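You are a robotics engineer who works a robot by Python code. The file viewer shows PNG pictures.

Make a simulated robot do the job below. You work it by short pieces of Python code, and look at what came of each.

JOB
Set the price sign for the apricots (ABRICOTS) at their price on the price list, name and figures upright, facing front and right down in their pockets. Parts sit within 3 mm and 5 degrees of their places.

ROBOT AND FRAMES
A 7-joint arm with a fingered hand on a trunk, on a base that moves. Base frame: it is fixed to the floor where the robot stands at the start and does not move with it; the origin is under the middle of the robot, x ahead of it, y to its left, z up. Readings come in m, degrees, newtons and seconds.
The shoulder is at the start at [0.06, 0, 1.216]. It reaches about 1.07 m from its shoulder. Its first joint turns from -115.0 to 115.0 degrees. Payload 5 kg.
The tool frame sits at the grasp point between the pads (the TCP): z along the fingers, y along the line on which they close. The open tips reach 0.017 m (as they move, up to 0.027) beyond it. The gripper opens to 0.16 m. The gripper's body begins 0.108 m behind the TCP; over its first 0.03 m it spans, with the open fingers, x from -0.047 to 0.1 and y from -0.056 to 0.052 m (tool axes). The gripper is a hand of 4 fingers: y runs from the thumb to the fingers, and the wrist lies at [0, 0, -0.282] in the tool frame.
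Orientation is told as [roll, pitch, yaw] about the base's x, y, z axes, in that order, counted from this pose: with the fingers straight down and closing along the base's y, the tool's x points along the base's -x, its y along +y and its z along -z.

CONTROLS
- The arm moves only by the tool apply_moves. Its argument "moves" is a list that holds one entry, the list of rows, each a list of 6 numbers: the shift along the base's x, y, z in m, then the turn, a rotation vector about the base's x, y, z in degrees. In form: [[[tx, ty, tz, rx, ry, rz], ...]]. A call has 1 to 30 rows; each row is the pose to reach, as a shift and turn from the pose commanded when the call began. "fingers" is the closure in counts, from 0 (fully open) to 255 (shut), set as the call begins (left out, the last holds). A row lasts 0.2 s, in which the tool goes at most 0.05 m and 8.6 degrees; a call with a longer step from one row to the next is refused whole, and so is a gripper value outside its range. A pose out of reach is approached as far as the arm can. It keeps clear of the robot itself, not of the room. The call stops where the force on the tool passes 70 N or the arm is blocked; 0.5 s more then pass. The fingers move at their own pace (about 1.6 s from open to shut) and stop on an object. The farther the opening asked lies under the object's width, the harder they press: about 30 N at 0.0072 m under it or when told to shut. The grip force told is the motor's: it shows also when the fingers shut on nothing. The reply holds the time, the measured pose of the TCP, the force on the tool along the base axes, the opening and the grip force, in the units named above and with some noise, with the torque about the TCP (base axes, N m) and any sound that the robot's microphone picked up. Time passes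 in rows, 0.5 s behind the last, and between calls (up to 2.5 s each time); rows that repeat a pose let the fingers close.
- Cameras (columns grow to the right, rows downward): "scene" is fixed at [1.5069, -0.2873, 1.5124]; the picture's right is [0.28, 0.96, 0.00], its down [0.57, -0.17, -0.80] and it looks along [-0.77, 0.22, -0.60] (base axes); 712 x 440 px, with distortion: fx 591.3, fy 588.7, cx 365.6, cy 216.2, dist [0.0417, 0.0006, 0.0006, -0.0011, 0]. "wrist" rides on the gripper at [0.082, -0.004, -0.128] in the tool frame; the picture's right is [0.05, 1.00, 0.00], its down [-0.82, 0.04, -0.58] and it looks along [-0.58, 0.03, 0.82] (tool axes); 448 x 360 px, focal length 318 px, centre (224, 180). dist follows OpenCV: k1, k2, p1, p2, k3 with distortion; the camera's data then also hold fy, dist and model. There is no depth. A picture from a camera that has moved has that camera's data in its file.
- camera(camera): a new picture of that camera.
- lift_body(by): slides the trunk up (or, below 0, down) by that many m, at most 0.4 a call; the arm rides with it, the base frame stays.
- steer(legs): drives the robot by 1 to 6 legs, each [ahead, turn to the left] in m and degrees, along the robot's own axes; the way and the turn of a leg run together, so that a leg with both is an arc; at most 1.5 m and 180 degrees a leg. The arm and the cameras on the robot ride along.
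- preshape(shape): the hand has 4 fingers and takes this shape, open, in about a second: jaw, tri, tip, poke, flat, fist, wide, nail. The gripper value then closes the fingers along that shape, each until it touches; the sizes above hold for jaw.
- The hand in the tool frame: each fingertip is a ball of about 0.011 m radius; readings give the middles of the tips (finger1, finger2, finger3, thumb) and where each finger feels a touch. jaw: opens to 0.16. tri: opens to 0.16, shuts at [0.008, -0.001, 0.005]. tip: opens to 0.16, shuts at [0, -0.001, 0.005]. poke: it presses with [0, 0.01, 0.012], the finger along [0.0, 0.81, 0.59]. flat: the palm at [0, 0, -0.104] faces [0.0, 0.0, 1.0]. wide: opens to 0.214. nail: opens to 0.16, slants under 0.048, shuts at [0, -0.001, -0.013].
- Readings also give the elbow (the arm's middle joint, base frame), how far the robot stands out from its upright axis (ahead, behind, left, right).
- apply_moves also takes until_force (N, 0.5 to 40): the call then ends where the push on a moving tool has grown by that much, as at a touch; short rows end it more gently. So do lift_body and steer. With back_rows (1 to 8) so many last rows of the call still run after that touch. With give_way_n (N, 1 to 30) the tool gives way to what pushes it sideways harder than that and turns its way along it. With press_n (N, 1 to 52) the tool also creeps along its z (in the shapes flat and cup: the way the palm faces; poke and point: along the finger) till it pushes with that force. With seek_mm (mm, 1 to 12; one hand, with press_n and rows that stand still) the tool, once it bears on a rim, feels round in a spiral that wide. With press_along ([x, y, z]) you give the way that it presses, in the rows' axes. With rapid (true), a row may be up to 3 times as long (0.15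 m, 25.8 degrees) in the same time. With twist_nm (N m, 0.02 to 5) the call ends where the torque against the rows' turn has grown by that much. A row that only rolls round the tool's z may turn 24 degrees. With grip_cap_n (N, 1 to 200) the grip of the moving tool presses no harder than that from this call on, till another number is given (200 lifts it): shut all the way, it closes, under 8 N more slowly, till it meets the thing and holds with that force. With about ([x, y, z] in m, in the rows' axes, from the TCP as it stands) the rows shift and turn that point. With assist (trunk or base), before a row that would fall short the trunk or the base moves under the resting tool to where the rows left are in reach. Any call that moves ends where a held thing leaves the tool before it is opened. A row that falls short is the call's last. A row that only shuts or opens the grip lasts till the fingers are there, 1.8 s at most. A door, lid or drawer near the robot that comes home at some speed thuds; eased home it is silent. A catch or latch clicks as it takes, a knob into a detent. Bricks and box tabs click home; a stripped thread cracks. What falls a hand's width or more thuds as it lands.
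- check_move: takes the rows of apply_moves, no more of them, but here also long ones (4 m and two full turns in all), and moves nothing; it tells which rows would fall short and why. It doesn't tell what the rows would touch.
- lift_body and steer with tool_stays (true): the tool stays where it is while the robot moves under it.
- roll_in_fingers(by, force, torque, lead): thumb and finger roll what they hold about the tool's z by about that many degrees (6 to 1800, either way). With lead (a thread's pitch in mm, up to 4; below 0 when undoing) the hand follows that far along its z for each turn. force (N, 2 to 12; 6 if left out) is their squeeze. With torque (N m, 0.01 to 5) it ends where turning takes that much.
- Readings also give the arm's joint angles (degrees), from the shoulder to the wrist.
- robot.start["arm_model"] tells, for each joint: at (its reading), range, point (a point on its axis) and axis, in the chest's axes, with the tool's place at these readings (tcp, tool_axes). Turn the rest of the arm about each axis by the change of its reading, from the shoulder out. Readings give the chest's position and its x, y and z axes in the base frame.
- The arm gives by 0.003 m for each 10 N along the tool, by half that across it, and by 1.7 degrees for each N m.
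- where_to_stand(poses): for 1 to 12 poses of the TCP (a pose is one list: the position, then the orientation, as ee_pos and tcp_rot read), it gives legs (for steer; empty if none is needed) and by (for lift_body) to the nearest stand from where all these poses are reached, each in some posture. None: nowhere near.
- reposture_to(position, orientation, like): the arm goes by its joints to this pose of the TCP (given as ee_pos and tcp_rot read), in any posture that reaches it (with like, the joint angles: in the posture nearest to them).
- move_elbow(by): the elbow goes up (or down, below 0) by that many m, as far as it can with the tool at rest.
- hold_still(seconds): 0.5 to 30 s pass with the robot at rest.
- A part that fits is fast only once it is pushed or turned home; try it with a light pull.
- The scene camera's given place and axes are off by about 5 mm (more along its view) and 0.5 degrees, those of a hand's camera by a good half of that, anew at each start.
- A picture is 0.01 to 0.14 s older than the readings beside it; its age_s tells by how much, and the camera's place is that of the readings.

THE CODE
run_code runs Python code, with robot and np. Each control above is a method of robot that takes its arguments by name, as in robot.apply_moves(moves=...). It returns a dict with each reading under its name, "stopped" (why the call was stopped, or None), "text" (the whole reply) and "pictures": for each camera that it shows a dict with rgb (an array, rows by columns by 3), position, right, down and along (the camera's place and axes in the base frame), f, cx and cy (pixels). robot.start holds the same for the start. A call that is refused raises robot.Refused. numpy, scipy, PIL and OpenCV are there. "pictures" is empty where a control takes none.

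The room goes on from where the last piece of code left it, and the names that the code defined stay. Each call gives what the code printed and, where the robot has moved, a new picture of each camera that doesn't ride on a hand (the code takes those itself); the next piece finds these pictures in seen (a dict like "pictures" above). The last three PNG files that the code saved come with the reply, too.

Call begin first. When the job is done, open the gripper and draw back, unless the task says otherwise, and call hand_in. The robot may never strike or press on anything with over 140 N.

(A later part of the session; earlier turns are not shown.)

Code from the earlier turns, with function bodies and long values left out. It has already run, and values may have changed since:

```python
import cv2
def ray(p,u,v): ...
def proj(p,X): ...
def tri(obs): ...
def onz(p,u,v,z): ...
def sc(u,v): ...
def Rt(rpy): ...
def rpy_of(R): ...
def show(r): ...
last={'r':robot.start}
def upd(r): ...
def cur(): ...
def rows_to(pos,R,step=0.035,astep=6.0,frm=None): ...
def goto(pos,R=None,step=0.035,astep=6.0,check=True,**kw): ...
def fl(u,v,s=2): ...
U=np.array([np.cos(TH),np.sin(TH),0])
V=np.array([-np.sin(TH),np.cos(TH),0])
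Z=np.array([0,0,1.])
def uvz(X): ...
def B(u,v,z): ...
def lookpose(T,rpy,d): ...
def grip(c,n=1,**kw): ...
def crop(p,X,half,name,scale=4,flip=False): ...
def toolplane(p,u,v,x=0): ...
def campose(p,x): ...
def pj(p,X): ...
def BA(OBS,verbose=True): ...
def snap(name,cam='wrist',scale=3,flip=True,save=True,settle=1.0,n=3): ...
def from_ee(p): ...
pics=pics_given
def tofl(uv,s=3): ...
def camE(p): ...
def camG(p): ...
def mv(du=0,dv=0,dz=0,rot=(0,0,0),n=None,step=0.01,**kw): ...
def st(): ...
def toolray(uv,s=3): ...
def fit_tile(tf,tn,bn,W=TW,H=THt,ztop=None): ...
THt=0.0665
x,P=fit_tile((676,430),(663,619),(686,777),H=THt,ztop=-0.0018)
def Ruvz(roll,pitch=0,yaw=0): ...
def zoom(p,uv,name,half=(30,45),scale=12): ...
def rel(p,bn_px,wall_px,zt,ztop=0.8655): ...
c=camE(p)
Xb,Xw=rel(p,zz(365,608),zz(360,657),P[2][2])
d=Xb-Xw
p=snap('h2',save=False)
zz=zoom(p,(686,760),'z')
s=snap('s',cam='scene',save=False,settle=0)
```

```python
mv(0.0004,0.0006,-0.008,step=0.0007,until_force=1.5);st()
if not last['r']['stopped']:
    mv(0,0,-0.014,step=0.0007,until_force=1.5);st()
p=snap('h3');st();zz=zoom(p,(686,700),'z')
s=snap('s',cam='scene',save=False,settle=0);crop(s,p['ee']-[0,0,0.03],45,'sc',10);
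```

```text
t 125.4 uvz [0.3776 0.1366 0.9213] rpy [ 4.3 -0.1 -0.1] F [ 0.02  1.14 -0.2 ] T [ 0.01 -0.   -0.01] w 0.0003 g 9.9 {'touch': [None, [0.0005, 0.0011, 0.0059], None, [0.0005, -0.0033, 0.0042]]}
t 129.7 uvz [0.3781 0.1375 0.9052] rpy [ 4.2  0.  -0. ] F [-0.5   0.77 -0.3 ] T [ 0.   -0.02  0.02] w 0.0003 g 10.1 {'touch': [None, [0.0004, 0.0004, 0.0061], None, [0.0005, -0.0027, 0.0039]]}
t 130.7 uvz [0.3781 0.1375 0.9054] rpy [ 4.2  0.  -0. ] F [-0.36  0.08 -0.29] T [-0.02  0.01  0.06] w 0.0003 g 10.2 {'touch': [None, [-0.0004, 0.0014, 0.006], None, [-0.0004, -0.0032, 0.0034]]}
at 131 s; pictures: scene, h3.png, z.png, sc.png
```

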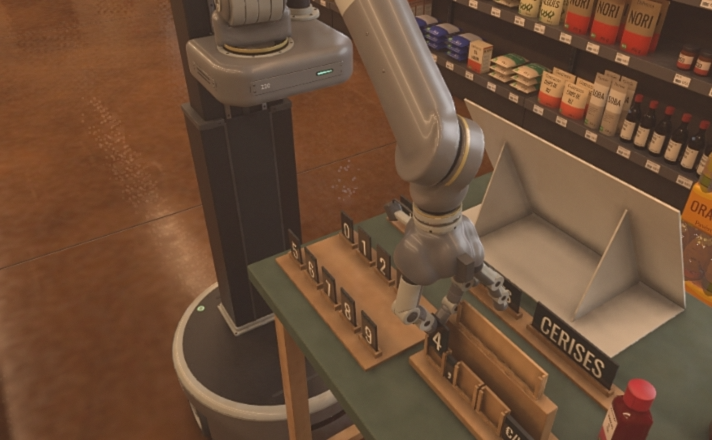

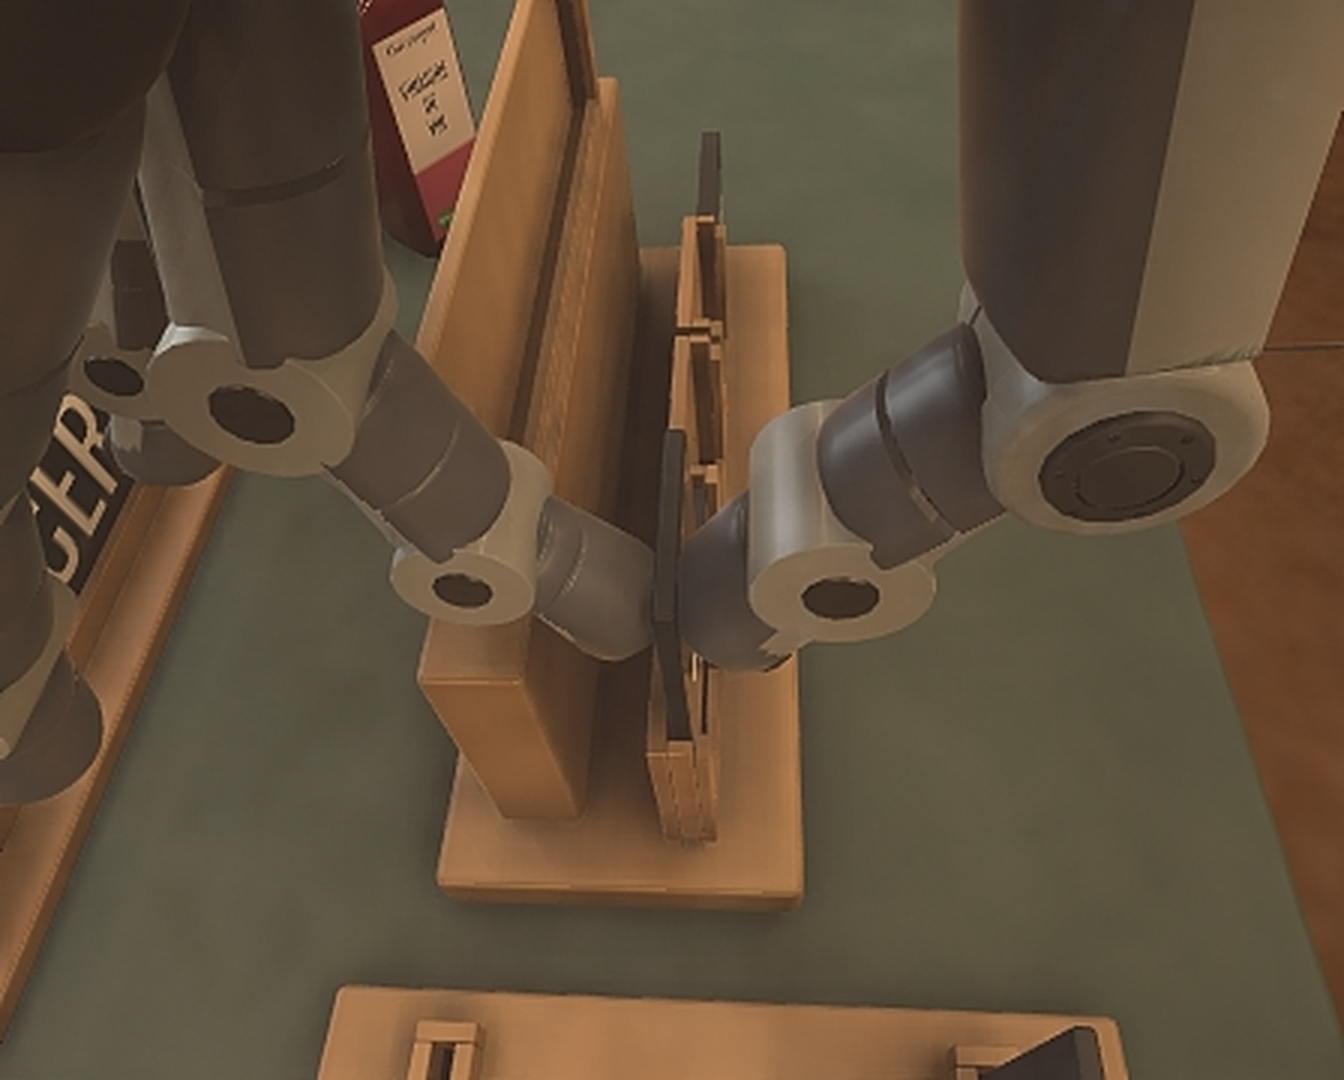

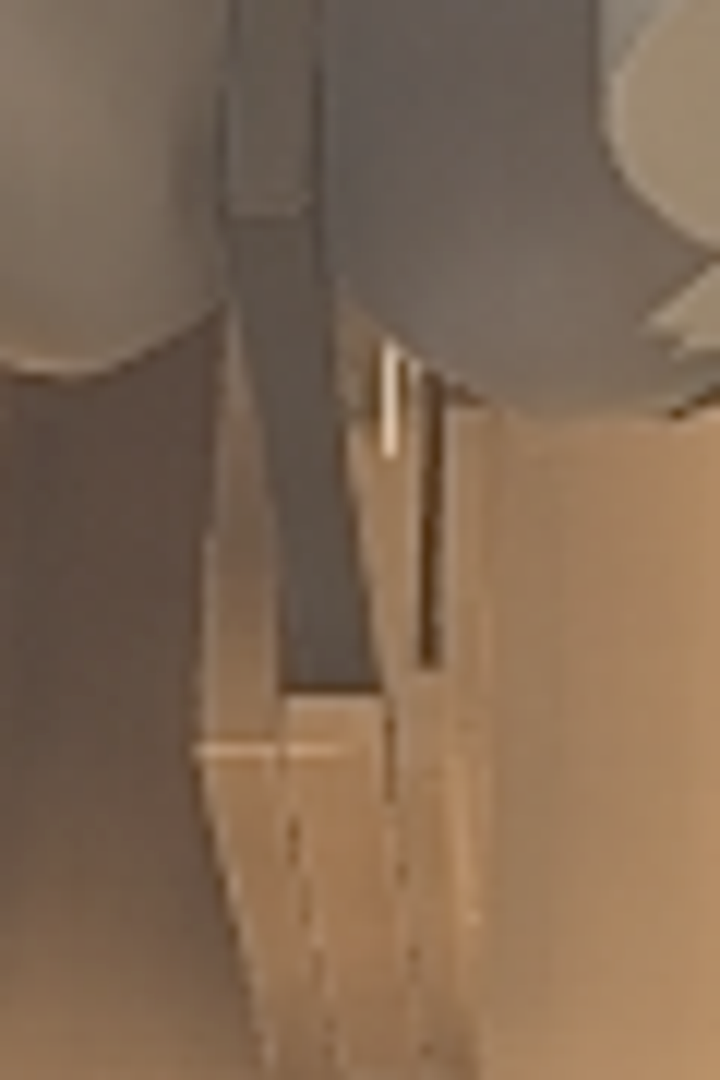

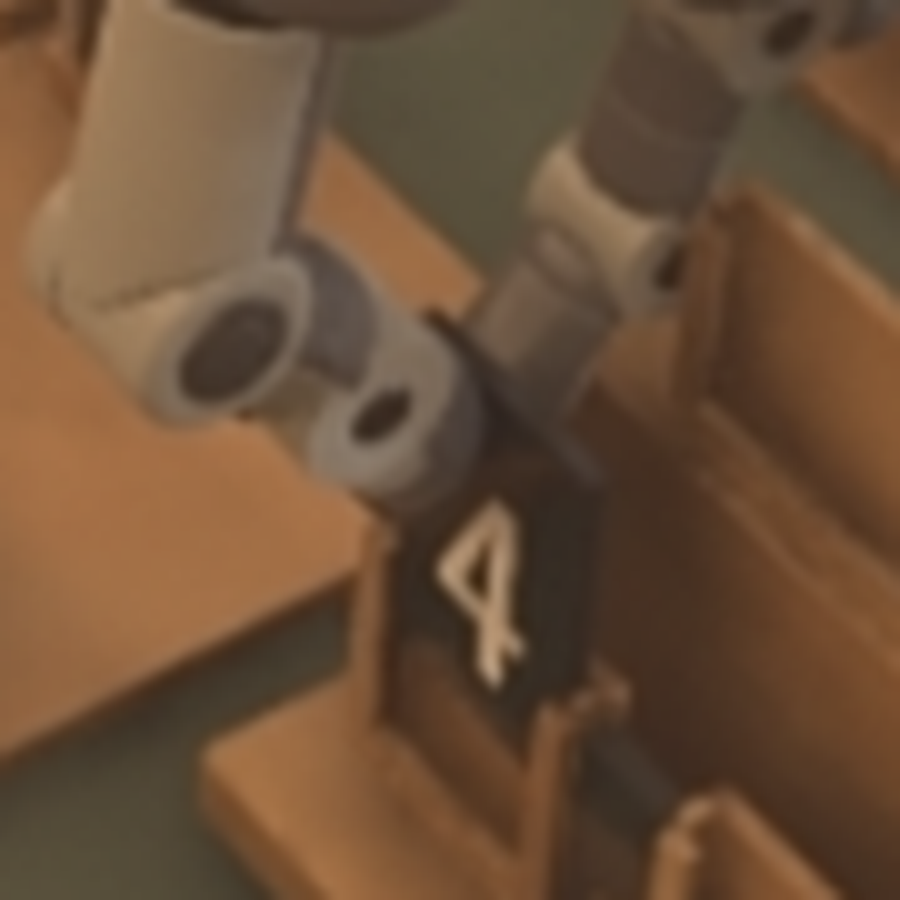

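```python
mv(0,0,-0.004,step=0.0007,until_force=1.5);st()
r=grip(240,5);st();print(r['text'].split('\n')[-1])
p=snap('h4');st()
mv(-0.004,0,0.045,step=0.005);st()
s=snap('s',cam='scene',save=False);crop(s,B(0.39,0.138,0.86),45,'sc',10);
```

```text
t 132.4 uvz [0.3762 0.1364 0.9015] rpy [ 4.1 -0.1 -0.1] F [-0.06 -0.19 -0.5 ] T [-0.01  0.04  0.01] w 0.0003 g 9.9 {'touch': [None, [0.0003, 0.0008, 0.0063], None, [-0.0001, -0.0037, 0.0034]]}
t 134.4 uvz [0.3764 0.1366 0.9017] rpy [ 4.1 -0.1 -0.1] F [ 0.06  0.01 -0.12] T [ 0.03 -0.02 -0.03] w 0.0101 g 0.0 {}
chest axes: [[0.9602, 0.2792, -0.0001], [-0.2792, 0.9602, 0.0], [0.0001, 0.0001, 1.0]]
t 135.4 uvz [0.3764 0.1366 0.9017] rpy [ 4.1 -0.1 -0.1] F [ 0.03 -0.02 -0.03] T [ 0.    0.   -0.04] w 0.0101 g 0.0 {}
t 137.7 uvz [0.3729 0.1366 0.9475] rpy [ 4.2 -0.3  0. ] F [-0.17 -0.58  0.4 ] T [-0.01 -0.04  0.  ] w 0.0101 g 0.1 {}
at 139 s; pictures: scene, h4.png, sc.png
```

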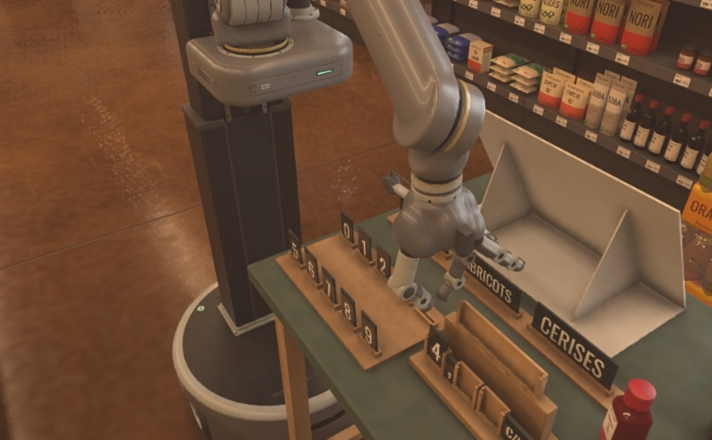

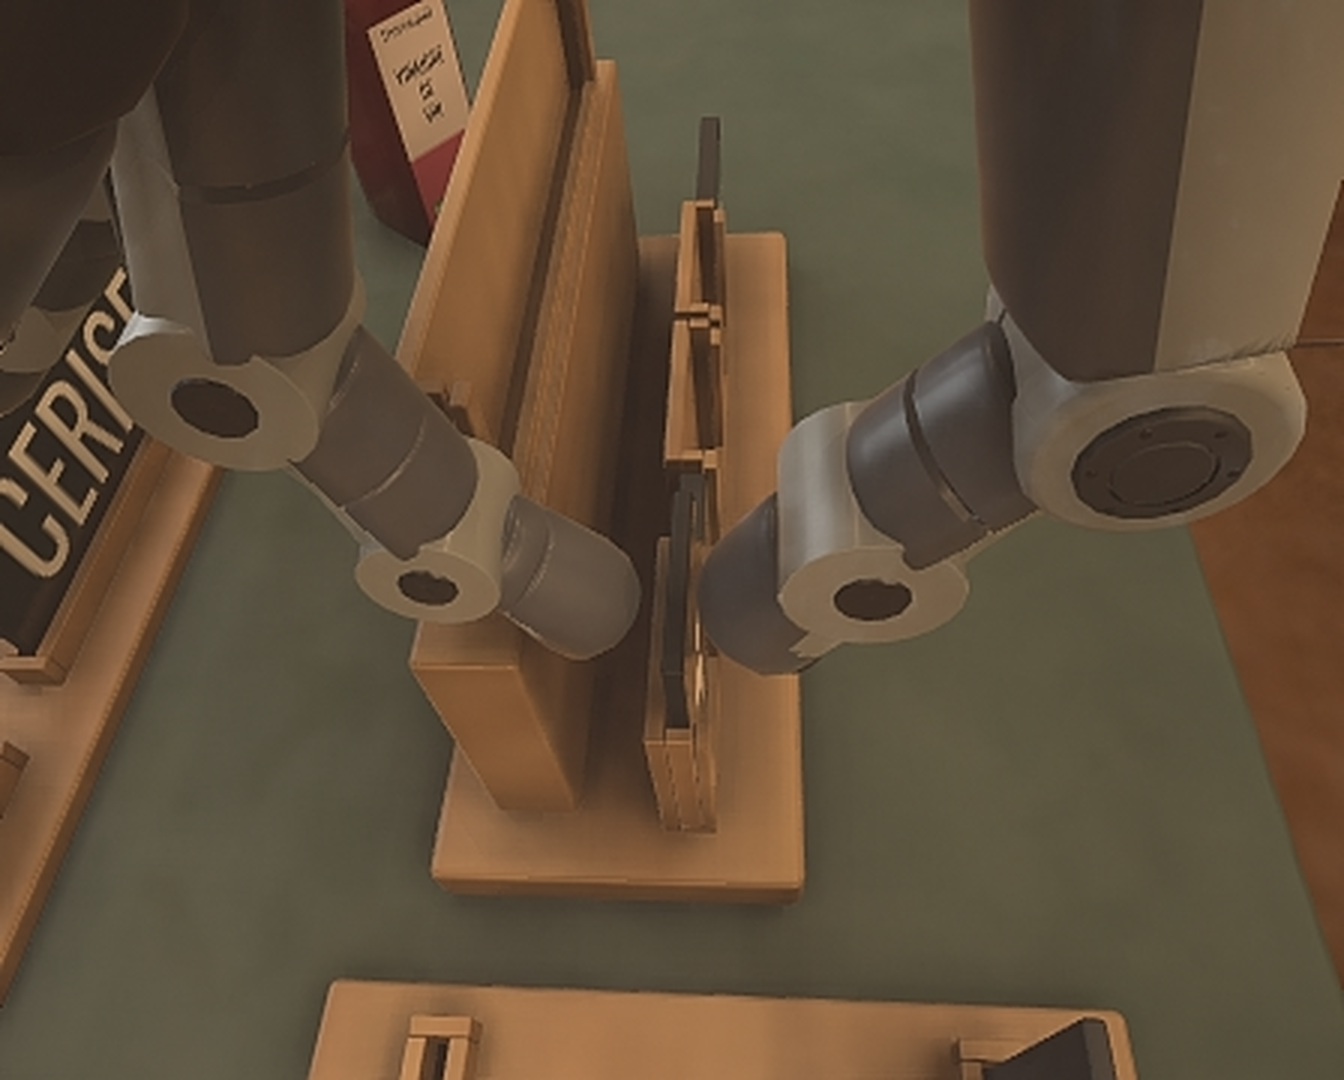

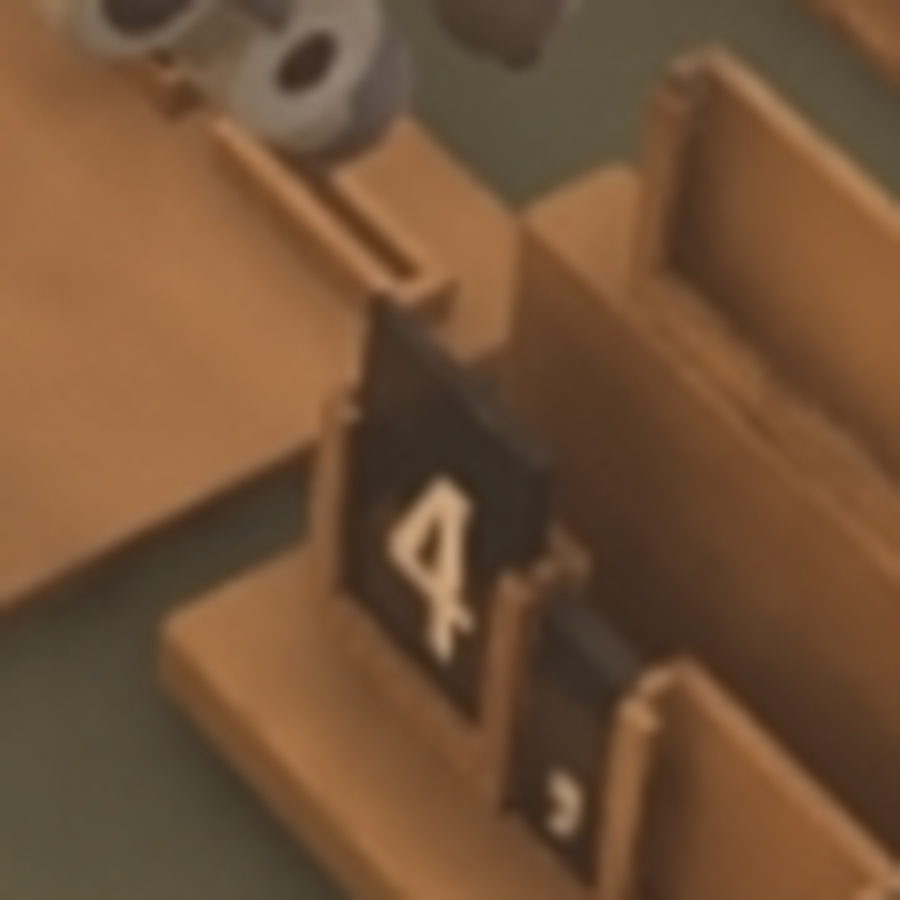

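```python
p=pics['h4'];c=camE(p)
def onu(c,uv,u):
    o,d=ray(c,*fl(*uv,3));return uvz(o+d*(u-uvz(o)[0])/(d@U))
w=uvz(onz(c,*fl(675,729,3),0.8655));print('wall',w,'top near',onu(c,(672,676),w[0]+0.001),'far',onu(c,(685,497),w[0]+0.0395))
def tx(uv,x):
    o,d=toolray(uv);return o+d*(x-o[0])/d[0]
for wv in (0.009,0.0105,0.012):
    print(wv,'closed',tx((461,591),wv),tx((391,578),wv),tx((251,414),wv+0.001),tx((148,375),wv+0.001),'open240',tx((427,588),wv),tx((214,408),wv+0.001))
S=camS=pics['s']
# scene check in the h2 pose
ee=pics['h2']['ee'];Rr=pics['h2']['R'];u0,v0=np.round(proj(S,ee-[0,0,0.04])[0])-45
for wv in (0.009,0.0105,0.012):
    j=tx((461,591),wv)*[-1,1,1];print(wv,(proj(S,[ee+Rr@j,ee+Rr@P[0],ee+Rr@P[3]])-[u0,v0]+.5)*10)
r=goto(B(0.30,0.10,0.96),Ruvz(2.0),step=0.02)
r=grip(215,1)
r=goto(B(0.180,0.074,0.93),Ruvz(3.0),step=0.02)
r=goto(B(0.180,0.074,0.895),Ruvz(3.0),step=0.008)
p=snap('i0');st()
```

```text
wall [0.3684 0.1373 0.8655] top near [0.3694 0.1365 0.8849] far [0.4079 0.1359 0.8854]
0.009 closed [ 0.009   0.0297 -0.0111] [ 0.009   0.0394 -0.0139] [ 0.01    0.0468 -0.0493] [ 0.01    0.0562 -0.0551] open240 [ 0.009   0.0346 -0.0116] [ 0.01    0.0508 -0.0501]
0.0105 closed [ 0.0105  0.029  -0.0136] [ 0.0105  0.0385 -0.0163] [ 0.0115  0.0457 -0.051 ] [ 0.0115  0.0549 -0.0566] open240 [ 0.0105  0.0338 -0.014 ] [ 0.0115  0.0496 -0.0518]
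0.012 closed [ 0.012   0.0282 -0.016 ] [ 0.012   0.0376 -0.0186] [ 0.013   0.0446 -0.0527] [ 0.013   0.0536 -0.0582] open240 [ 0.012   0.033  -0.0164] [ 0.013   0.0484 -0.0534]
0.009 [[686.0746 150.4169]
 [618.7809 382.3944]
 [587.3389 713.953 ]]
0.0105 [[689.5182 146.6925]
 [618.7809 382.3944]
 [587.3389 713.953 ]]
0.012 [[692.9856 142.9425]
 [618.7809 382.3944]
 [587.3389 713.953 ]]
t 145.3 uvz [0.18   0.0778 0.8962] rpy [ 3.  0. -0.] F [ 0.13  0.03 -0.02] T [ 0.   -0.03 -0.01] w 0.0262 g 0.0 {}
at 145 s; pictures: scene, i0.png
```

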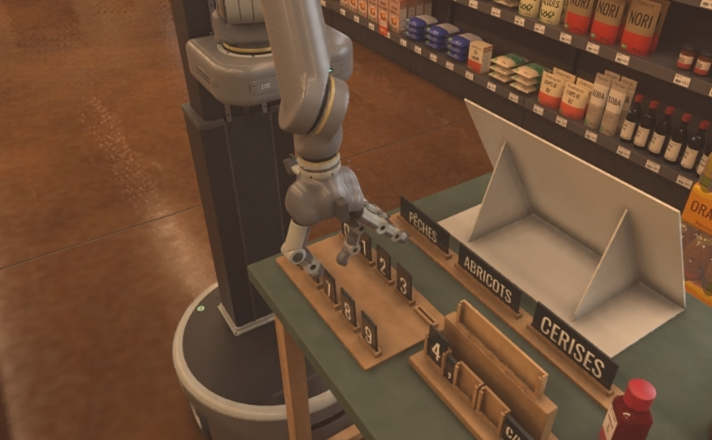

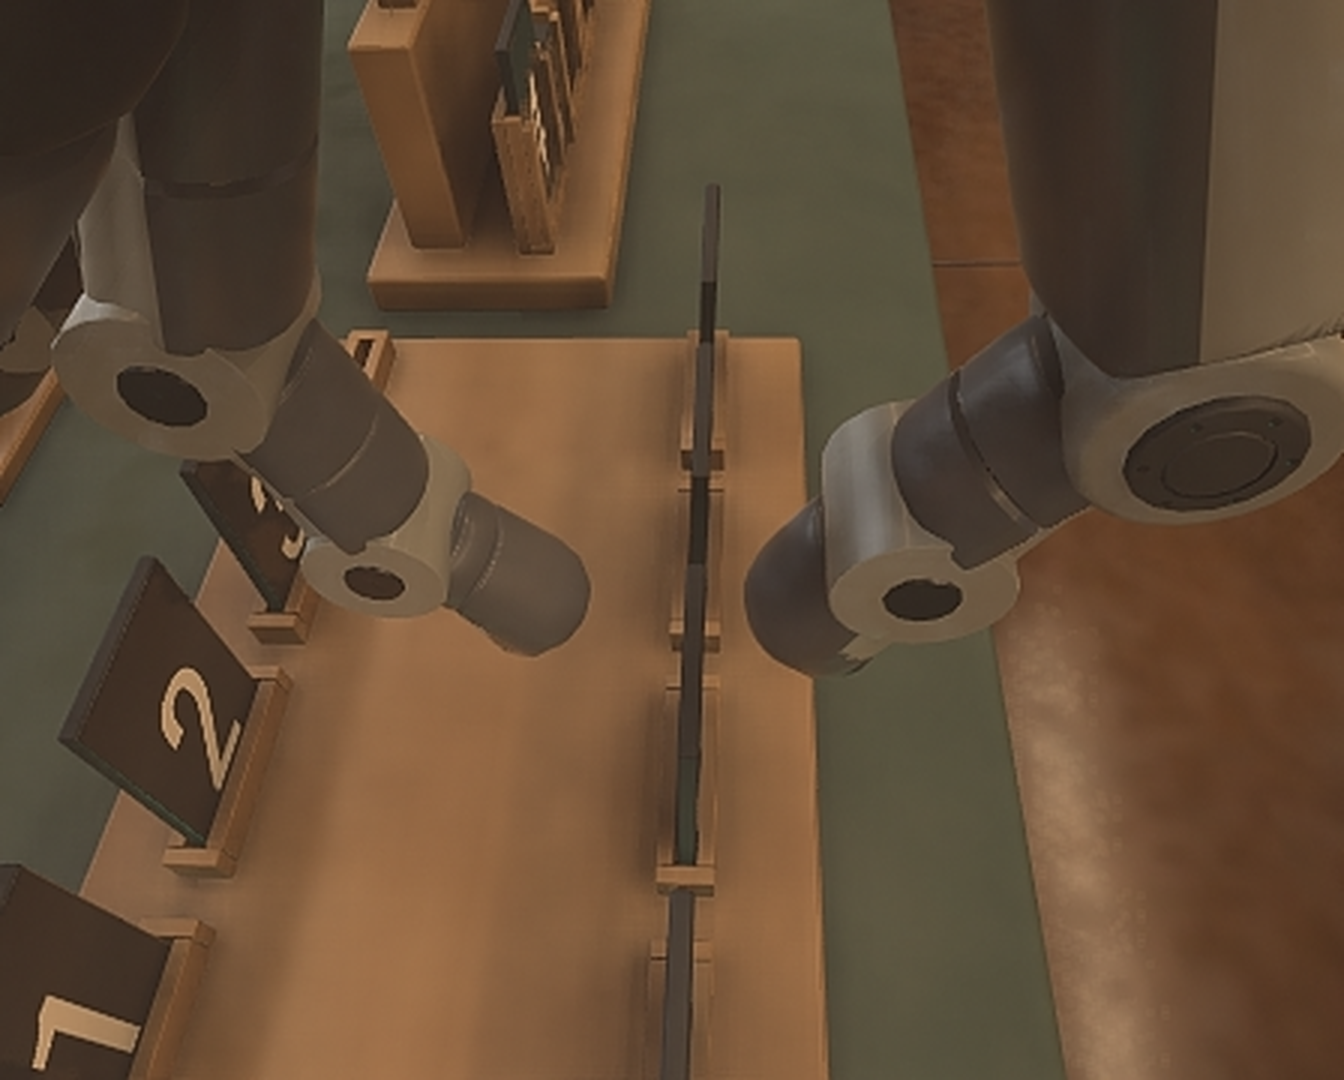

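```python
c=camE(p)
a=uvz(onz(c,*fl(697,564,3),0.873));b=uvz(onz(c,*fl(688,757,3),0.873));print(a,b)
def nudge(tgt_uvz,**kw):
    d=np.array(tgt_uvz)-uvz(cur()[0]);return mv(*d,**kw)
m=(a+b)/2
mv(rot=(2,0,0),n=2)
nudge([m[0],m[1],0.884],step=0.004);robot.hold_still(seconds=0.5);upd(robot.hold_still(seconds=0.5))
nudge([m[0],m[1],0.8745],step=0.002,until_force=2)
p=snap('i1');st();print(p['tips'])
s=snap('s',cam='scene',save=False,settle=0);crop(s,p['ee']+0.04*V,(75,55),'sc',8);
```

```text
[0.2005 0.0743 0.873 ] [0.1611 0.0744 0.873 ]
t 150.8 uvz [0.1803 0.0738 0.8724] rpy [ 4.8  0.1 -0.1] F [-0.3  -0.19 -0.08] T [-0.01 -0.03  0.01] w 0.0262 g 0.0 {}
[[ 0.0299  0.1245 -0.0149]
 [-0.0003  0.0235  0.0064]
 [-0.0302  0.1221 -0.0132]
 [ 0.0002 -0.0249  0.0043]]
at 151 s; pictures: scene, i1.png, sc.png
```

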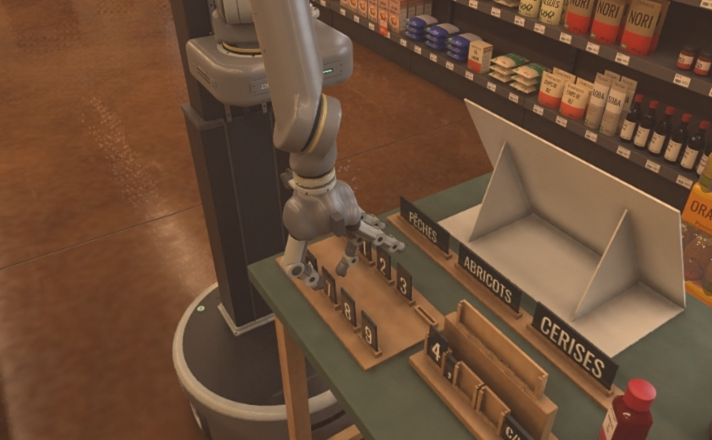

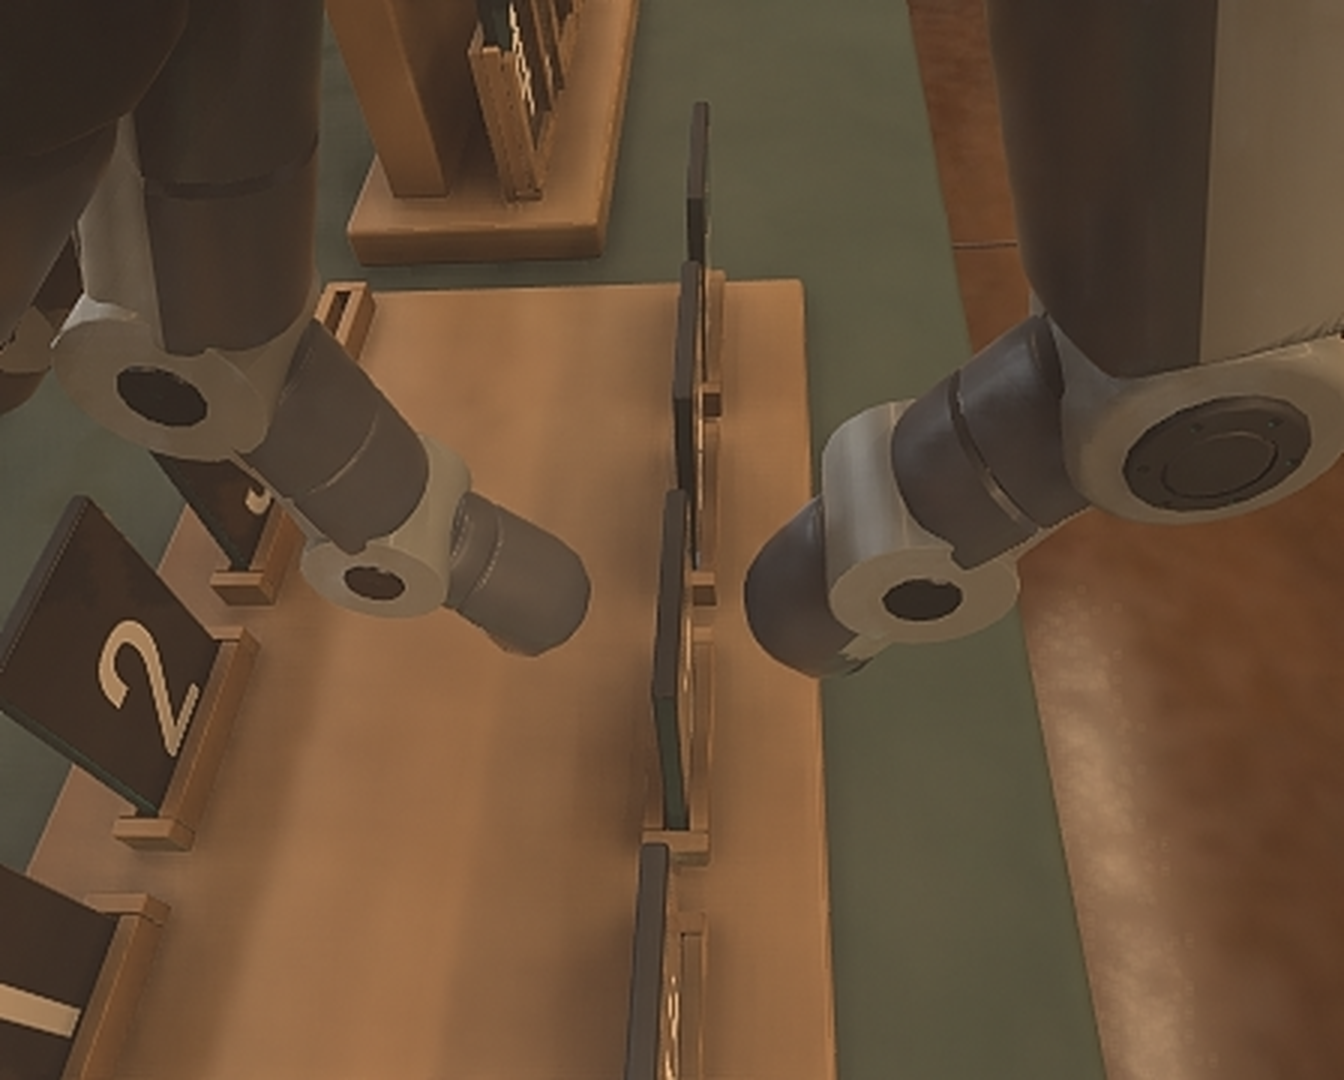

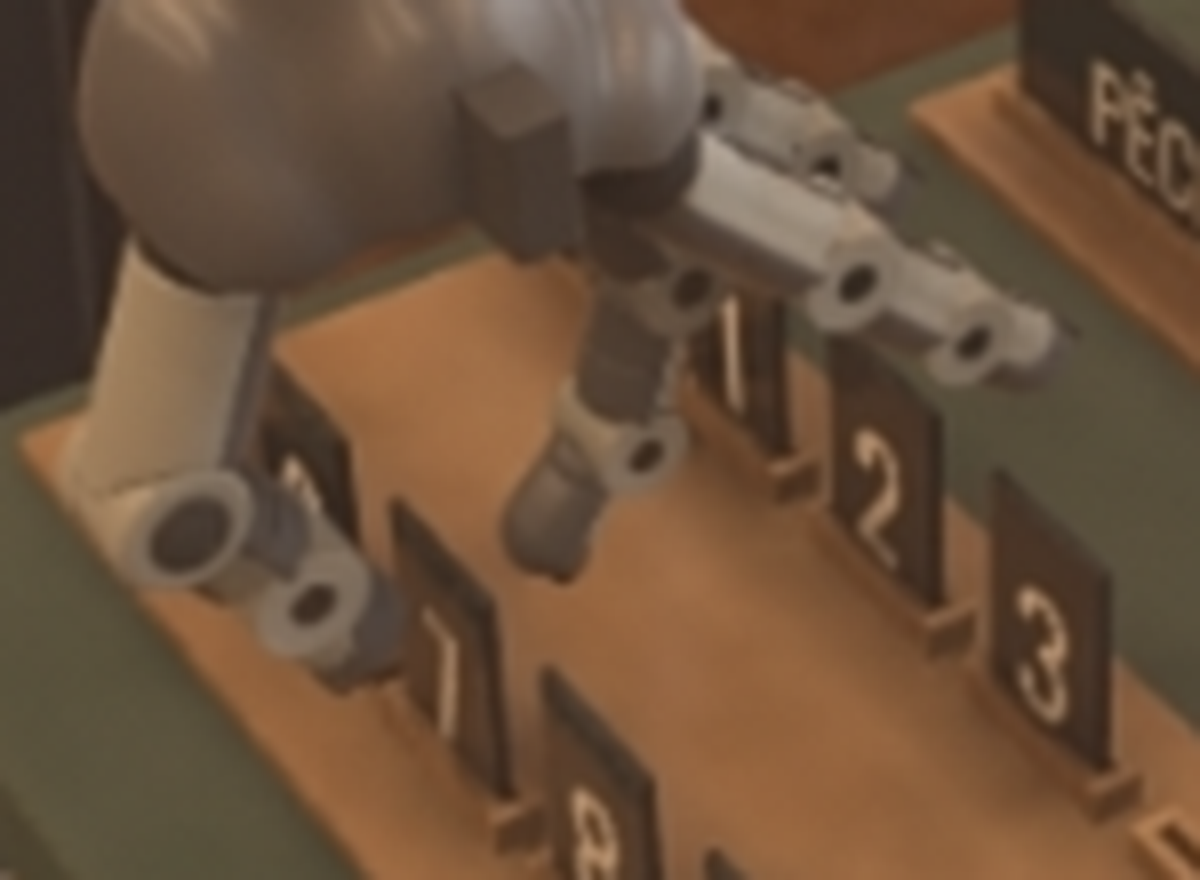

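```python
c=camE(p)
for z in [0.871,0.873,0.875]:
    q=np.array([uvz(onz(c,*fl(*uv,3),z)) for uv in [(702,103),(691,262),(676,490),(655,846),(663,695)]])
    print(z,q[:,0],q[:,1],(q[0,0]-q[3,0])/3,q[2,0]-q[4,0])
mv(0,0,0.0012,n=2)
r=grip(238,3,grip_cap_n=6);st()
r=grip(255,5,grip_cap_n=6);st()
r=grip(255,3,grip_cap_n=10);upd(robot.hold_still(seconds=0.6));st();print(last['r']['fingertips'])
mv(0,0,0.015,step=0.003);st()
mv(0,0,0.075,step=0.012)
p=snap('i2');st()
s=snap('s',cam='scene',save=False,settle=0);crop(s,p['ee']-[0,0,0.03],50,'sc',9);
```

```text
0.871 [0.3246 0.2633 0.2016 0.1393 0.1622] [0.0728 0.0731 0.0734 0.0733 0.0734] 0.061738145960623436 0.03948279016121417
0.873 [0.3211 0.2608 0.2001 0.1387 0.1612] [0.0725 0.0729 0.0731 0.073  0.0732] 0.06079259330537597 0.038878090157794476
0.875 [0.3176 0.2583 0.1985 0.1381 0.1602] [0.0723 0.0727 0.0729 0.0728 0.073 ] 0.05984704065012845 0.03827339015437464
t 153.2 uvz [0.1809 0.0758 0.8756] rpy [ 4.8  0.1 -0.1] F [ 0.26  0.24 -0.17] T [0. 0. 0.] w 0.0107 g 0.1 {}
t 155.0 uvz [0.1809 0.0758 0.8755] rpy [ 4.8  0.1 -0.1] F [ 0.02 -0.04  0.17] T [0.03 0.   0.01] w 0.0001 g 6.4 {'touch': [None, [0.0, 0.0016, 0.0052], None, [0.0003, -0.0019, 0.0052]]}
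t 156.4 uvz [0.1809 0.0758 0.8755] rpy [ 4.8  0.1 -0.1] F [ 0.13  0.   -0.26] T [-0.03 -0.02  0.  ] w 0.0 g 10.4 {'touch': [None, [-0.0004, 0.0017, 0.0042], None, [0.0005, -0.0021, 0.0049]]}
[[0.0296, 0.0945, 0.0058], [0.0006, 0.0102, 0.0058], [-0.0298, 0.1054, -0.0002], [0.0003, -0.0116, 0.0037]]
t 157.8 uvz [0.1801 0.0753 0.8902] rpy [ 4.8  0.1 -0.1] F [-0.16  0.15  0.  ] T [-0.02  0.01 -0.01] w 0.0 g 9.8 {'touch': [None, [0.0003, 0.0018, 0.0059], None, [0.0005, -0.0017, 0.0046]]}
t 160.5 uvz [0.1806 0.0747 0.9656] rpy [ 4.7  0.1 -0. ] F [ 0.07 -0.07 -0.23] T [0.   0.01 0.  ] w 0.0 g 9.4 {'touch': [None, [-0.0004, 0.002, 0.0046], None, [-0.0005, -0.0019, 0.005]]}
at 160 s; pictures: scene, i2.png, sc.png
```

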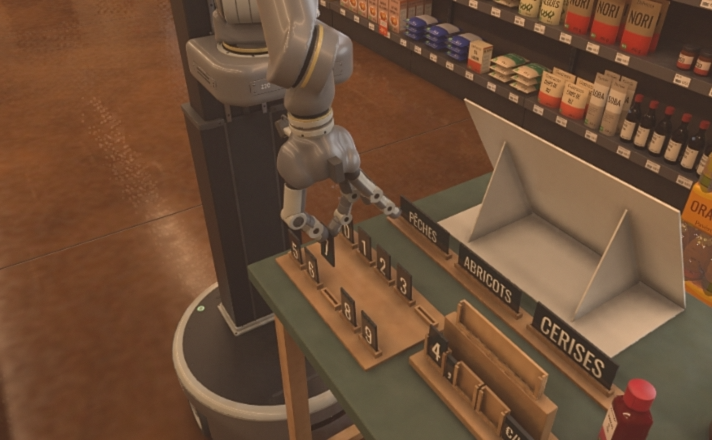

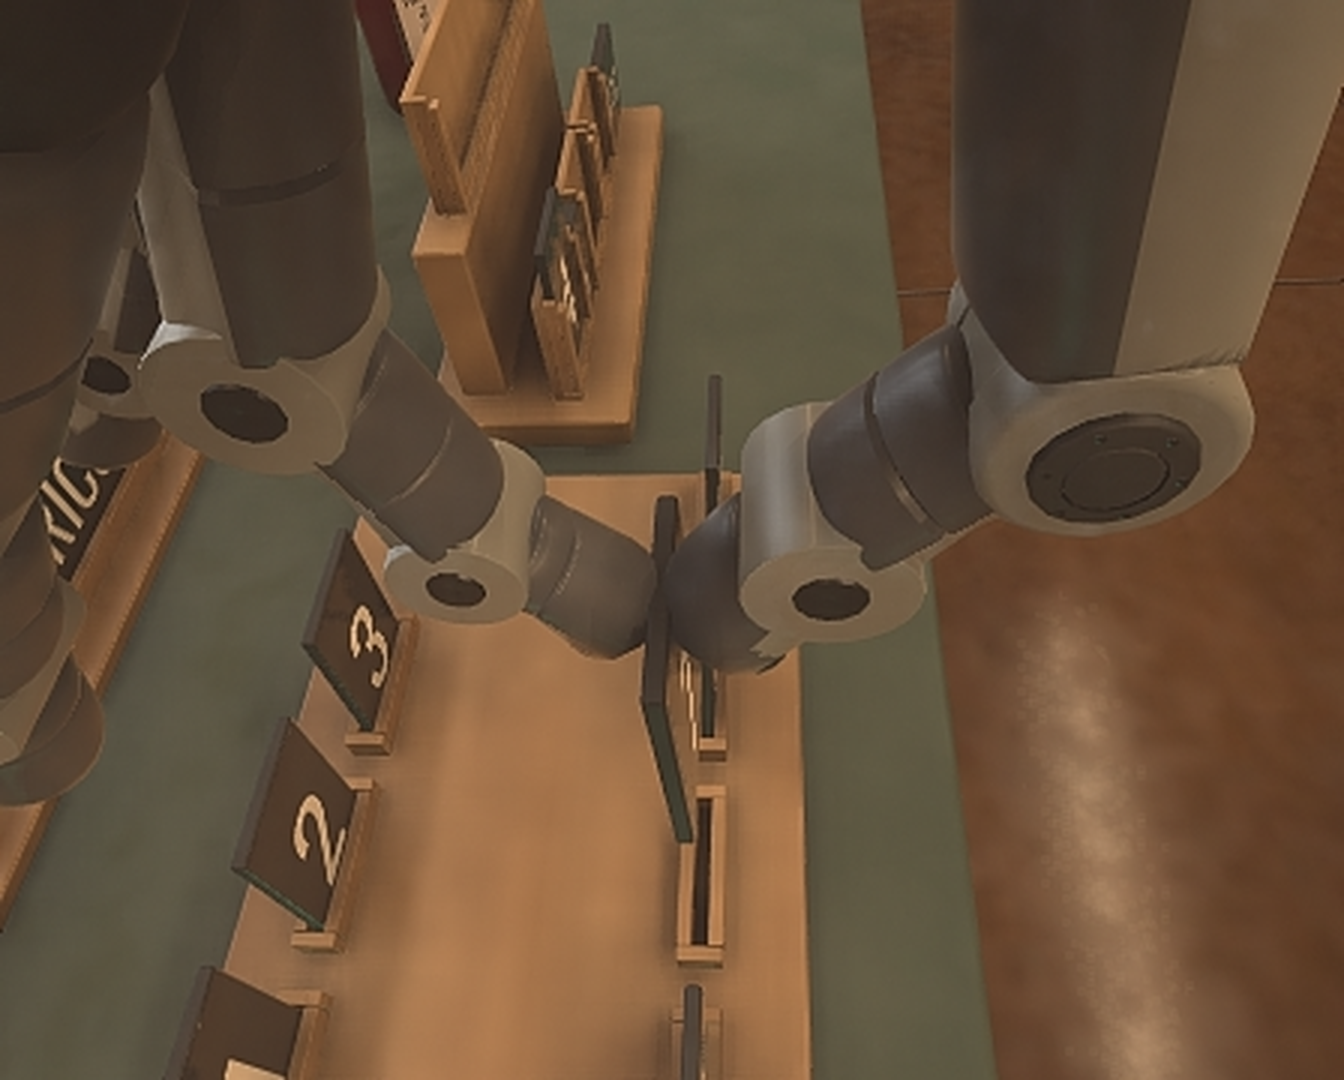

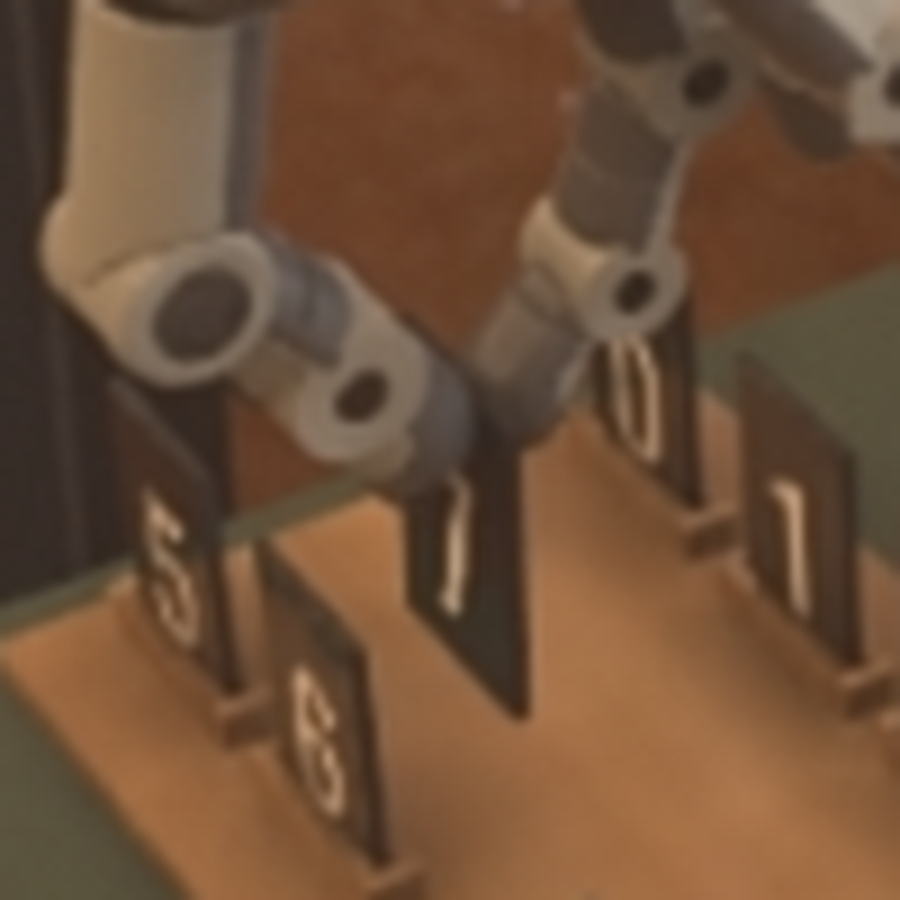

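```python
q=snap('i3',settle=3,save=False);st()
def shift(p,q,uv,h=(10,10)):
    u,v=np.round(fl(*uv,3)).astype(int)
    a=cv2.cvtColor(p['f32'],cv2.COLOR_RGB2GRAY)[v-h[1]:v+h[1],u-h[0]:u+h[0]];b=cv2.cvtColor(q['f32'],cv2.COLOR_RGB2GRAY)[v-h[1]:v+h[1],u-h[0]:u+h[0]]
    M=np.eye(2,3,dtype=np.float32);cv2.findTransformECC(a,b,M,cv2.MOTION_TRANSLATION,(3,50,1e-5),None,1);return M[:,2]
print([shift(p,q,uv,(6,6)) for uv in[(667,497),(652,703),(684,841)]])
zz=zoom(q,(667,670),'z',half=(30,65),scale=8)
x,P=fit_tile((667,496),(652,703),(684,841),H=THt,ztop=0.002)
```

```text
t 163.5 uvz [0.1806 0.0747 0.9656] rpy [ 4.7  0.1 -0. ] F [ 0.09 -0.08 -0.13] T [ 0.    0.   -0.03] w 0.0 g 9.9 {'touch': [None, [0.0002, 0.0021, 0.0043], None, [0.0007, -0.002, 0.005]]}
[array([-0.0568,  0.0023], dtype=float32), array([-0.0031, -0.0214], dtype=float32), array([ 0.0094, -0.0124], dtype=float32)]
tile top centre [0.0007 0.0009 0.    ] rot [ 4.6253 -0.7218  0.1916] res [ 0.  -1.1 -0.   0.6 -0.   0.3 -2.  -0.6]
at 163 s; pictures: scene, z.png
```

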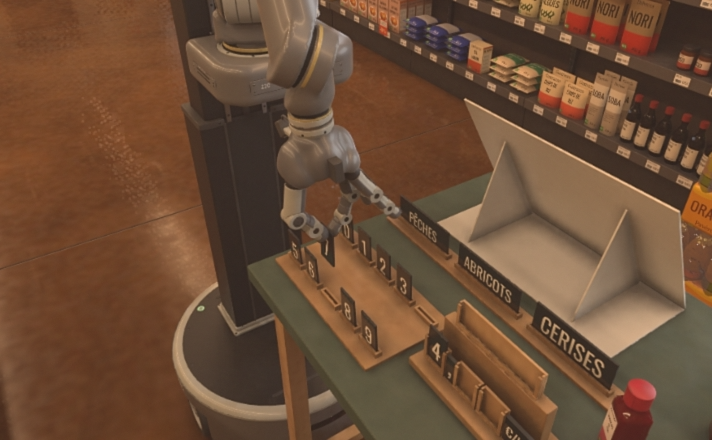

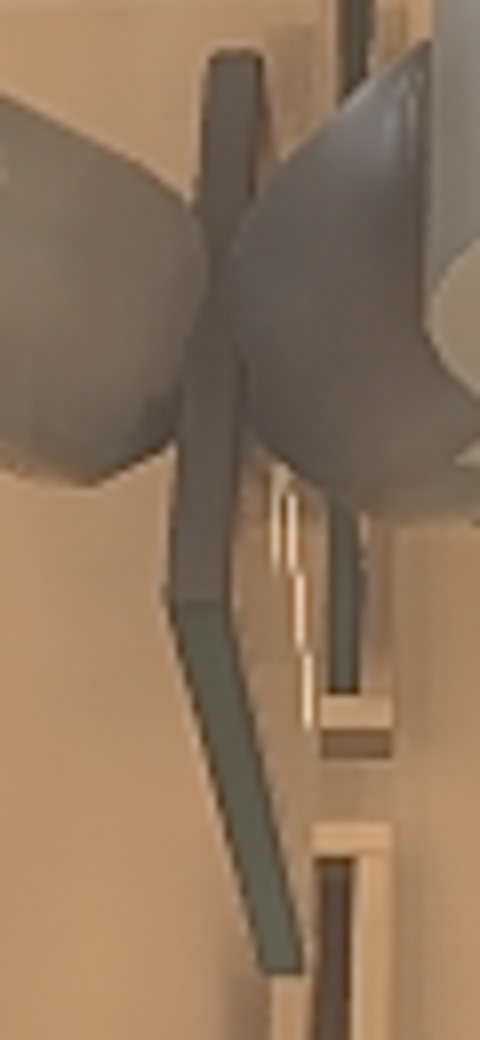

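```python
TW=0.039
x,P=fit_tile((667,496),(652,703),(684,841),W=TW,H=THt,ztop=0.002)
bt=(P[2]+P[3])/2;print(bt)
def fclear(pos,R,dy=0.0):
    J=np.array([[0,0.0105+dy,0.006],[0,0.031+dy,-0.010],[0,0.048+dy,-0.048]]);rad=[0.011,0.0105,0.012]
    best=9
    for i in(0,1):
        for t in np.linspace(0,1,30):
            X=uvz(pos+R@(J[i]*(1-t)+J[i+1]*t));rr=rad[i]*(1-t)+rad[i+1]*t
            for (v0,v1,z1) in[(0.1738,0.178,0.9328),(0.1635,0.183,0.888)]:
                dv=max(v0-X[1],X[1]-v1,0);dz=max(X[2]-z1,0)
                best=min(best,np.hypot(dv,dz)-rr)
    return best
for roll in(4.6,7,8.5,10):
    R=Ruvz(roll)
    print(roll,[(e,round(fclear(B(0.458,0.1376,0.8655-e/1000)-R@bt,R)*1000,1),round(fclear(B(0.458,0.1376,0.8655-e/1000)-R@bt,R,0.0035)*1000,1)) for e in(0,5,10,15,20)])
R=Ruvz(8.0,0.5)
tgt=B(0.458,0.1376,0.878)-R@bt;print(uvz(tgt))
r=goto(B(0.33,0.11,0.975),R,step=0.015,astep=2)
r=goto(np.r_[tgt[:2],0.975],R,step=0.015)
upd(robot.hold_still(seconds=0.5))
r=goto(tgt,R,step=0.004,until_force=2)
p=snap('j0');st();zz=zoom(p,(684,820),'z')
```

```text
tile top centre [0.0001 0.001  0.001 ] rot [ 4.66   -0.6009  0.1682] res [ 0.  -0.6 -0.   0.3 -0.   0.1 -1.  -0.5]
[-0.0006 -0.0044  0.0673]
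4.6 [(0, np.float64(3.5), np.float64(1.3)), (5, np.float64(-0.1), np.float64(-2.3)), (10, np.float64(-3.0), np.float64(-5.9)), (15, np.float64(-4.8), np.float64(-7.9)), (20, np.float64(-6.6), np.float64(-9.6))]
7 [(0, np.float64(6.6), np.float64(4.4)), (5, np.float64(3.1), np.float64(0.9)), (10, np.float64(0.6), np.float64(-2.4)), (15, np.float64(-1.0), np.float64(-4.2)), (20, np.float64(-2.6), np.float64(-5.8))]
8.5 [(0, np.float64(8.5), np.float64(6.3)), (5, np.float64(5.2), np.float64(2.9)), (10, np.float64(2.8), np.float64(-0.1)), (15, np.float64(1.3), np.float64(-1.8)), (20, np.float64(-0.2), np.float64(-3.3))]
10 [(0, np.float64(10.4), np.float64(8.2)), (5, np.float64(7.3), np.float64(5.0)), (10, np.float64(5.1), np.float64(2.1)), (15, np.float64(3.7), np.float64(0.5)), (20, np.float64(2.3), np.float64(-0.9))]
[0.458  0.1326 0.9453]
t 171.6 uvz [0.4567 0.1345 0.9472] rpy [7.8 0.7 0.1] F [-0.23  0.1  -0.08] T [-0.01  0.   -0.01] w 0.0 g 9.9 {'touch': [None, [0.0002, 0.0016, 0.0044], None, [0.0, -0.0022, 0.0052]]}
at 172 s; pictures: scene, j0.png, z.png
```

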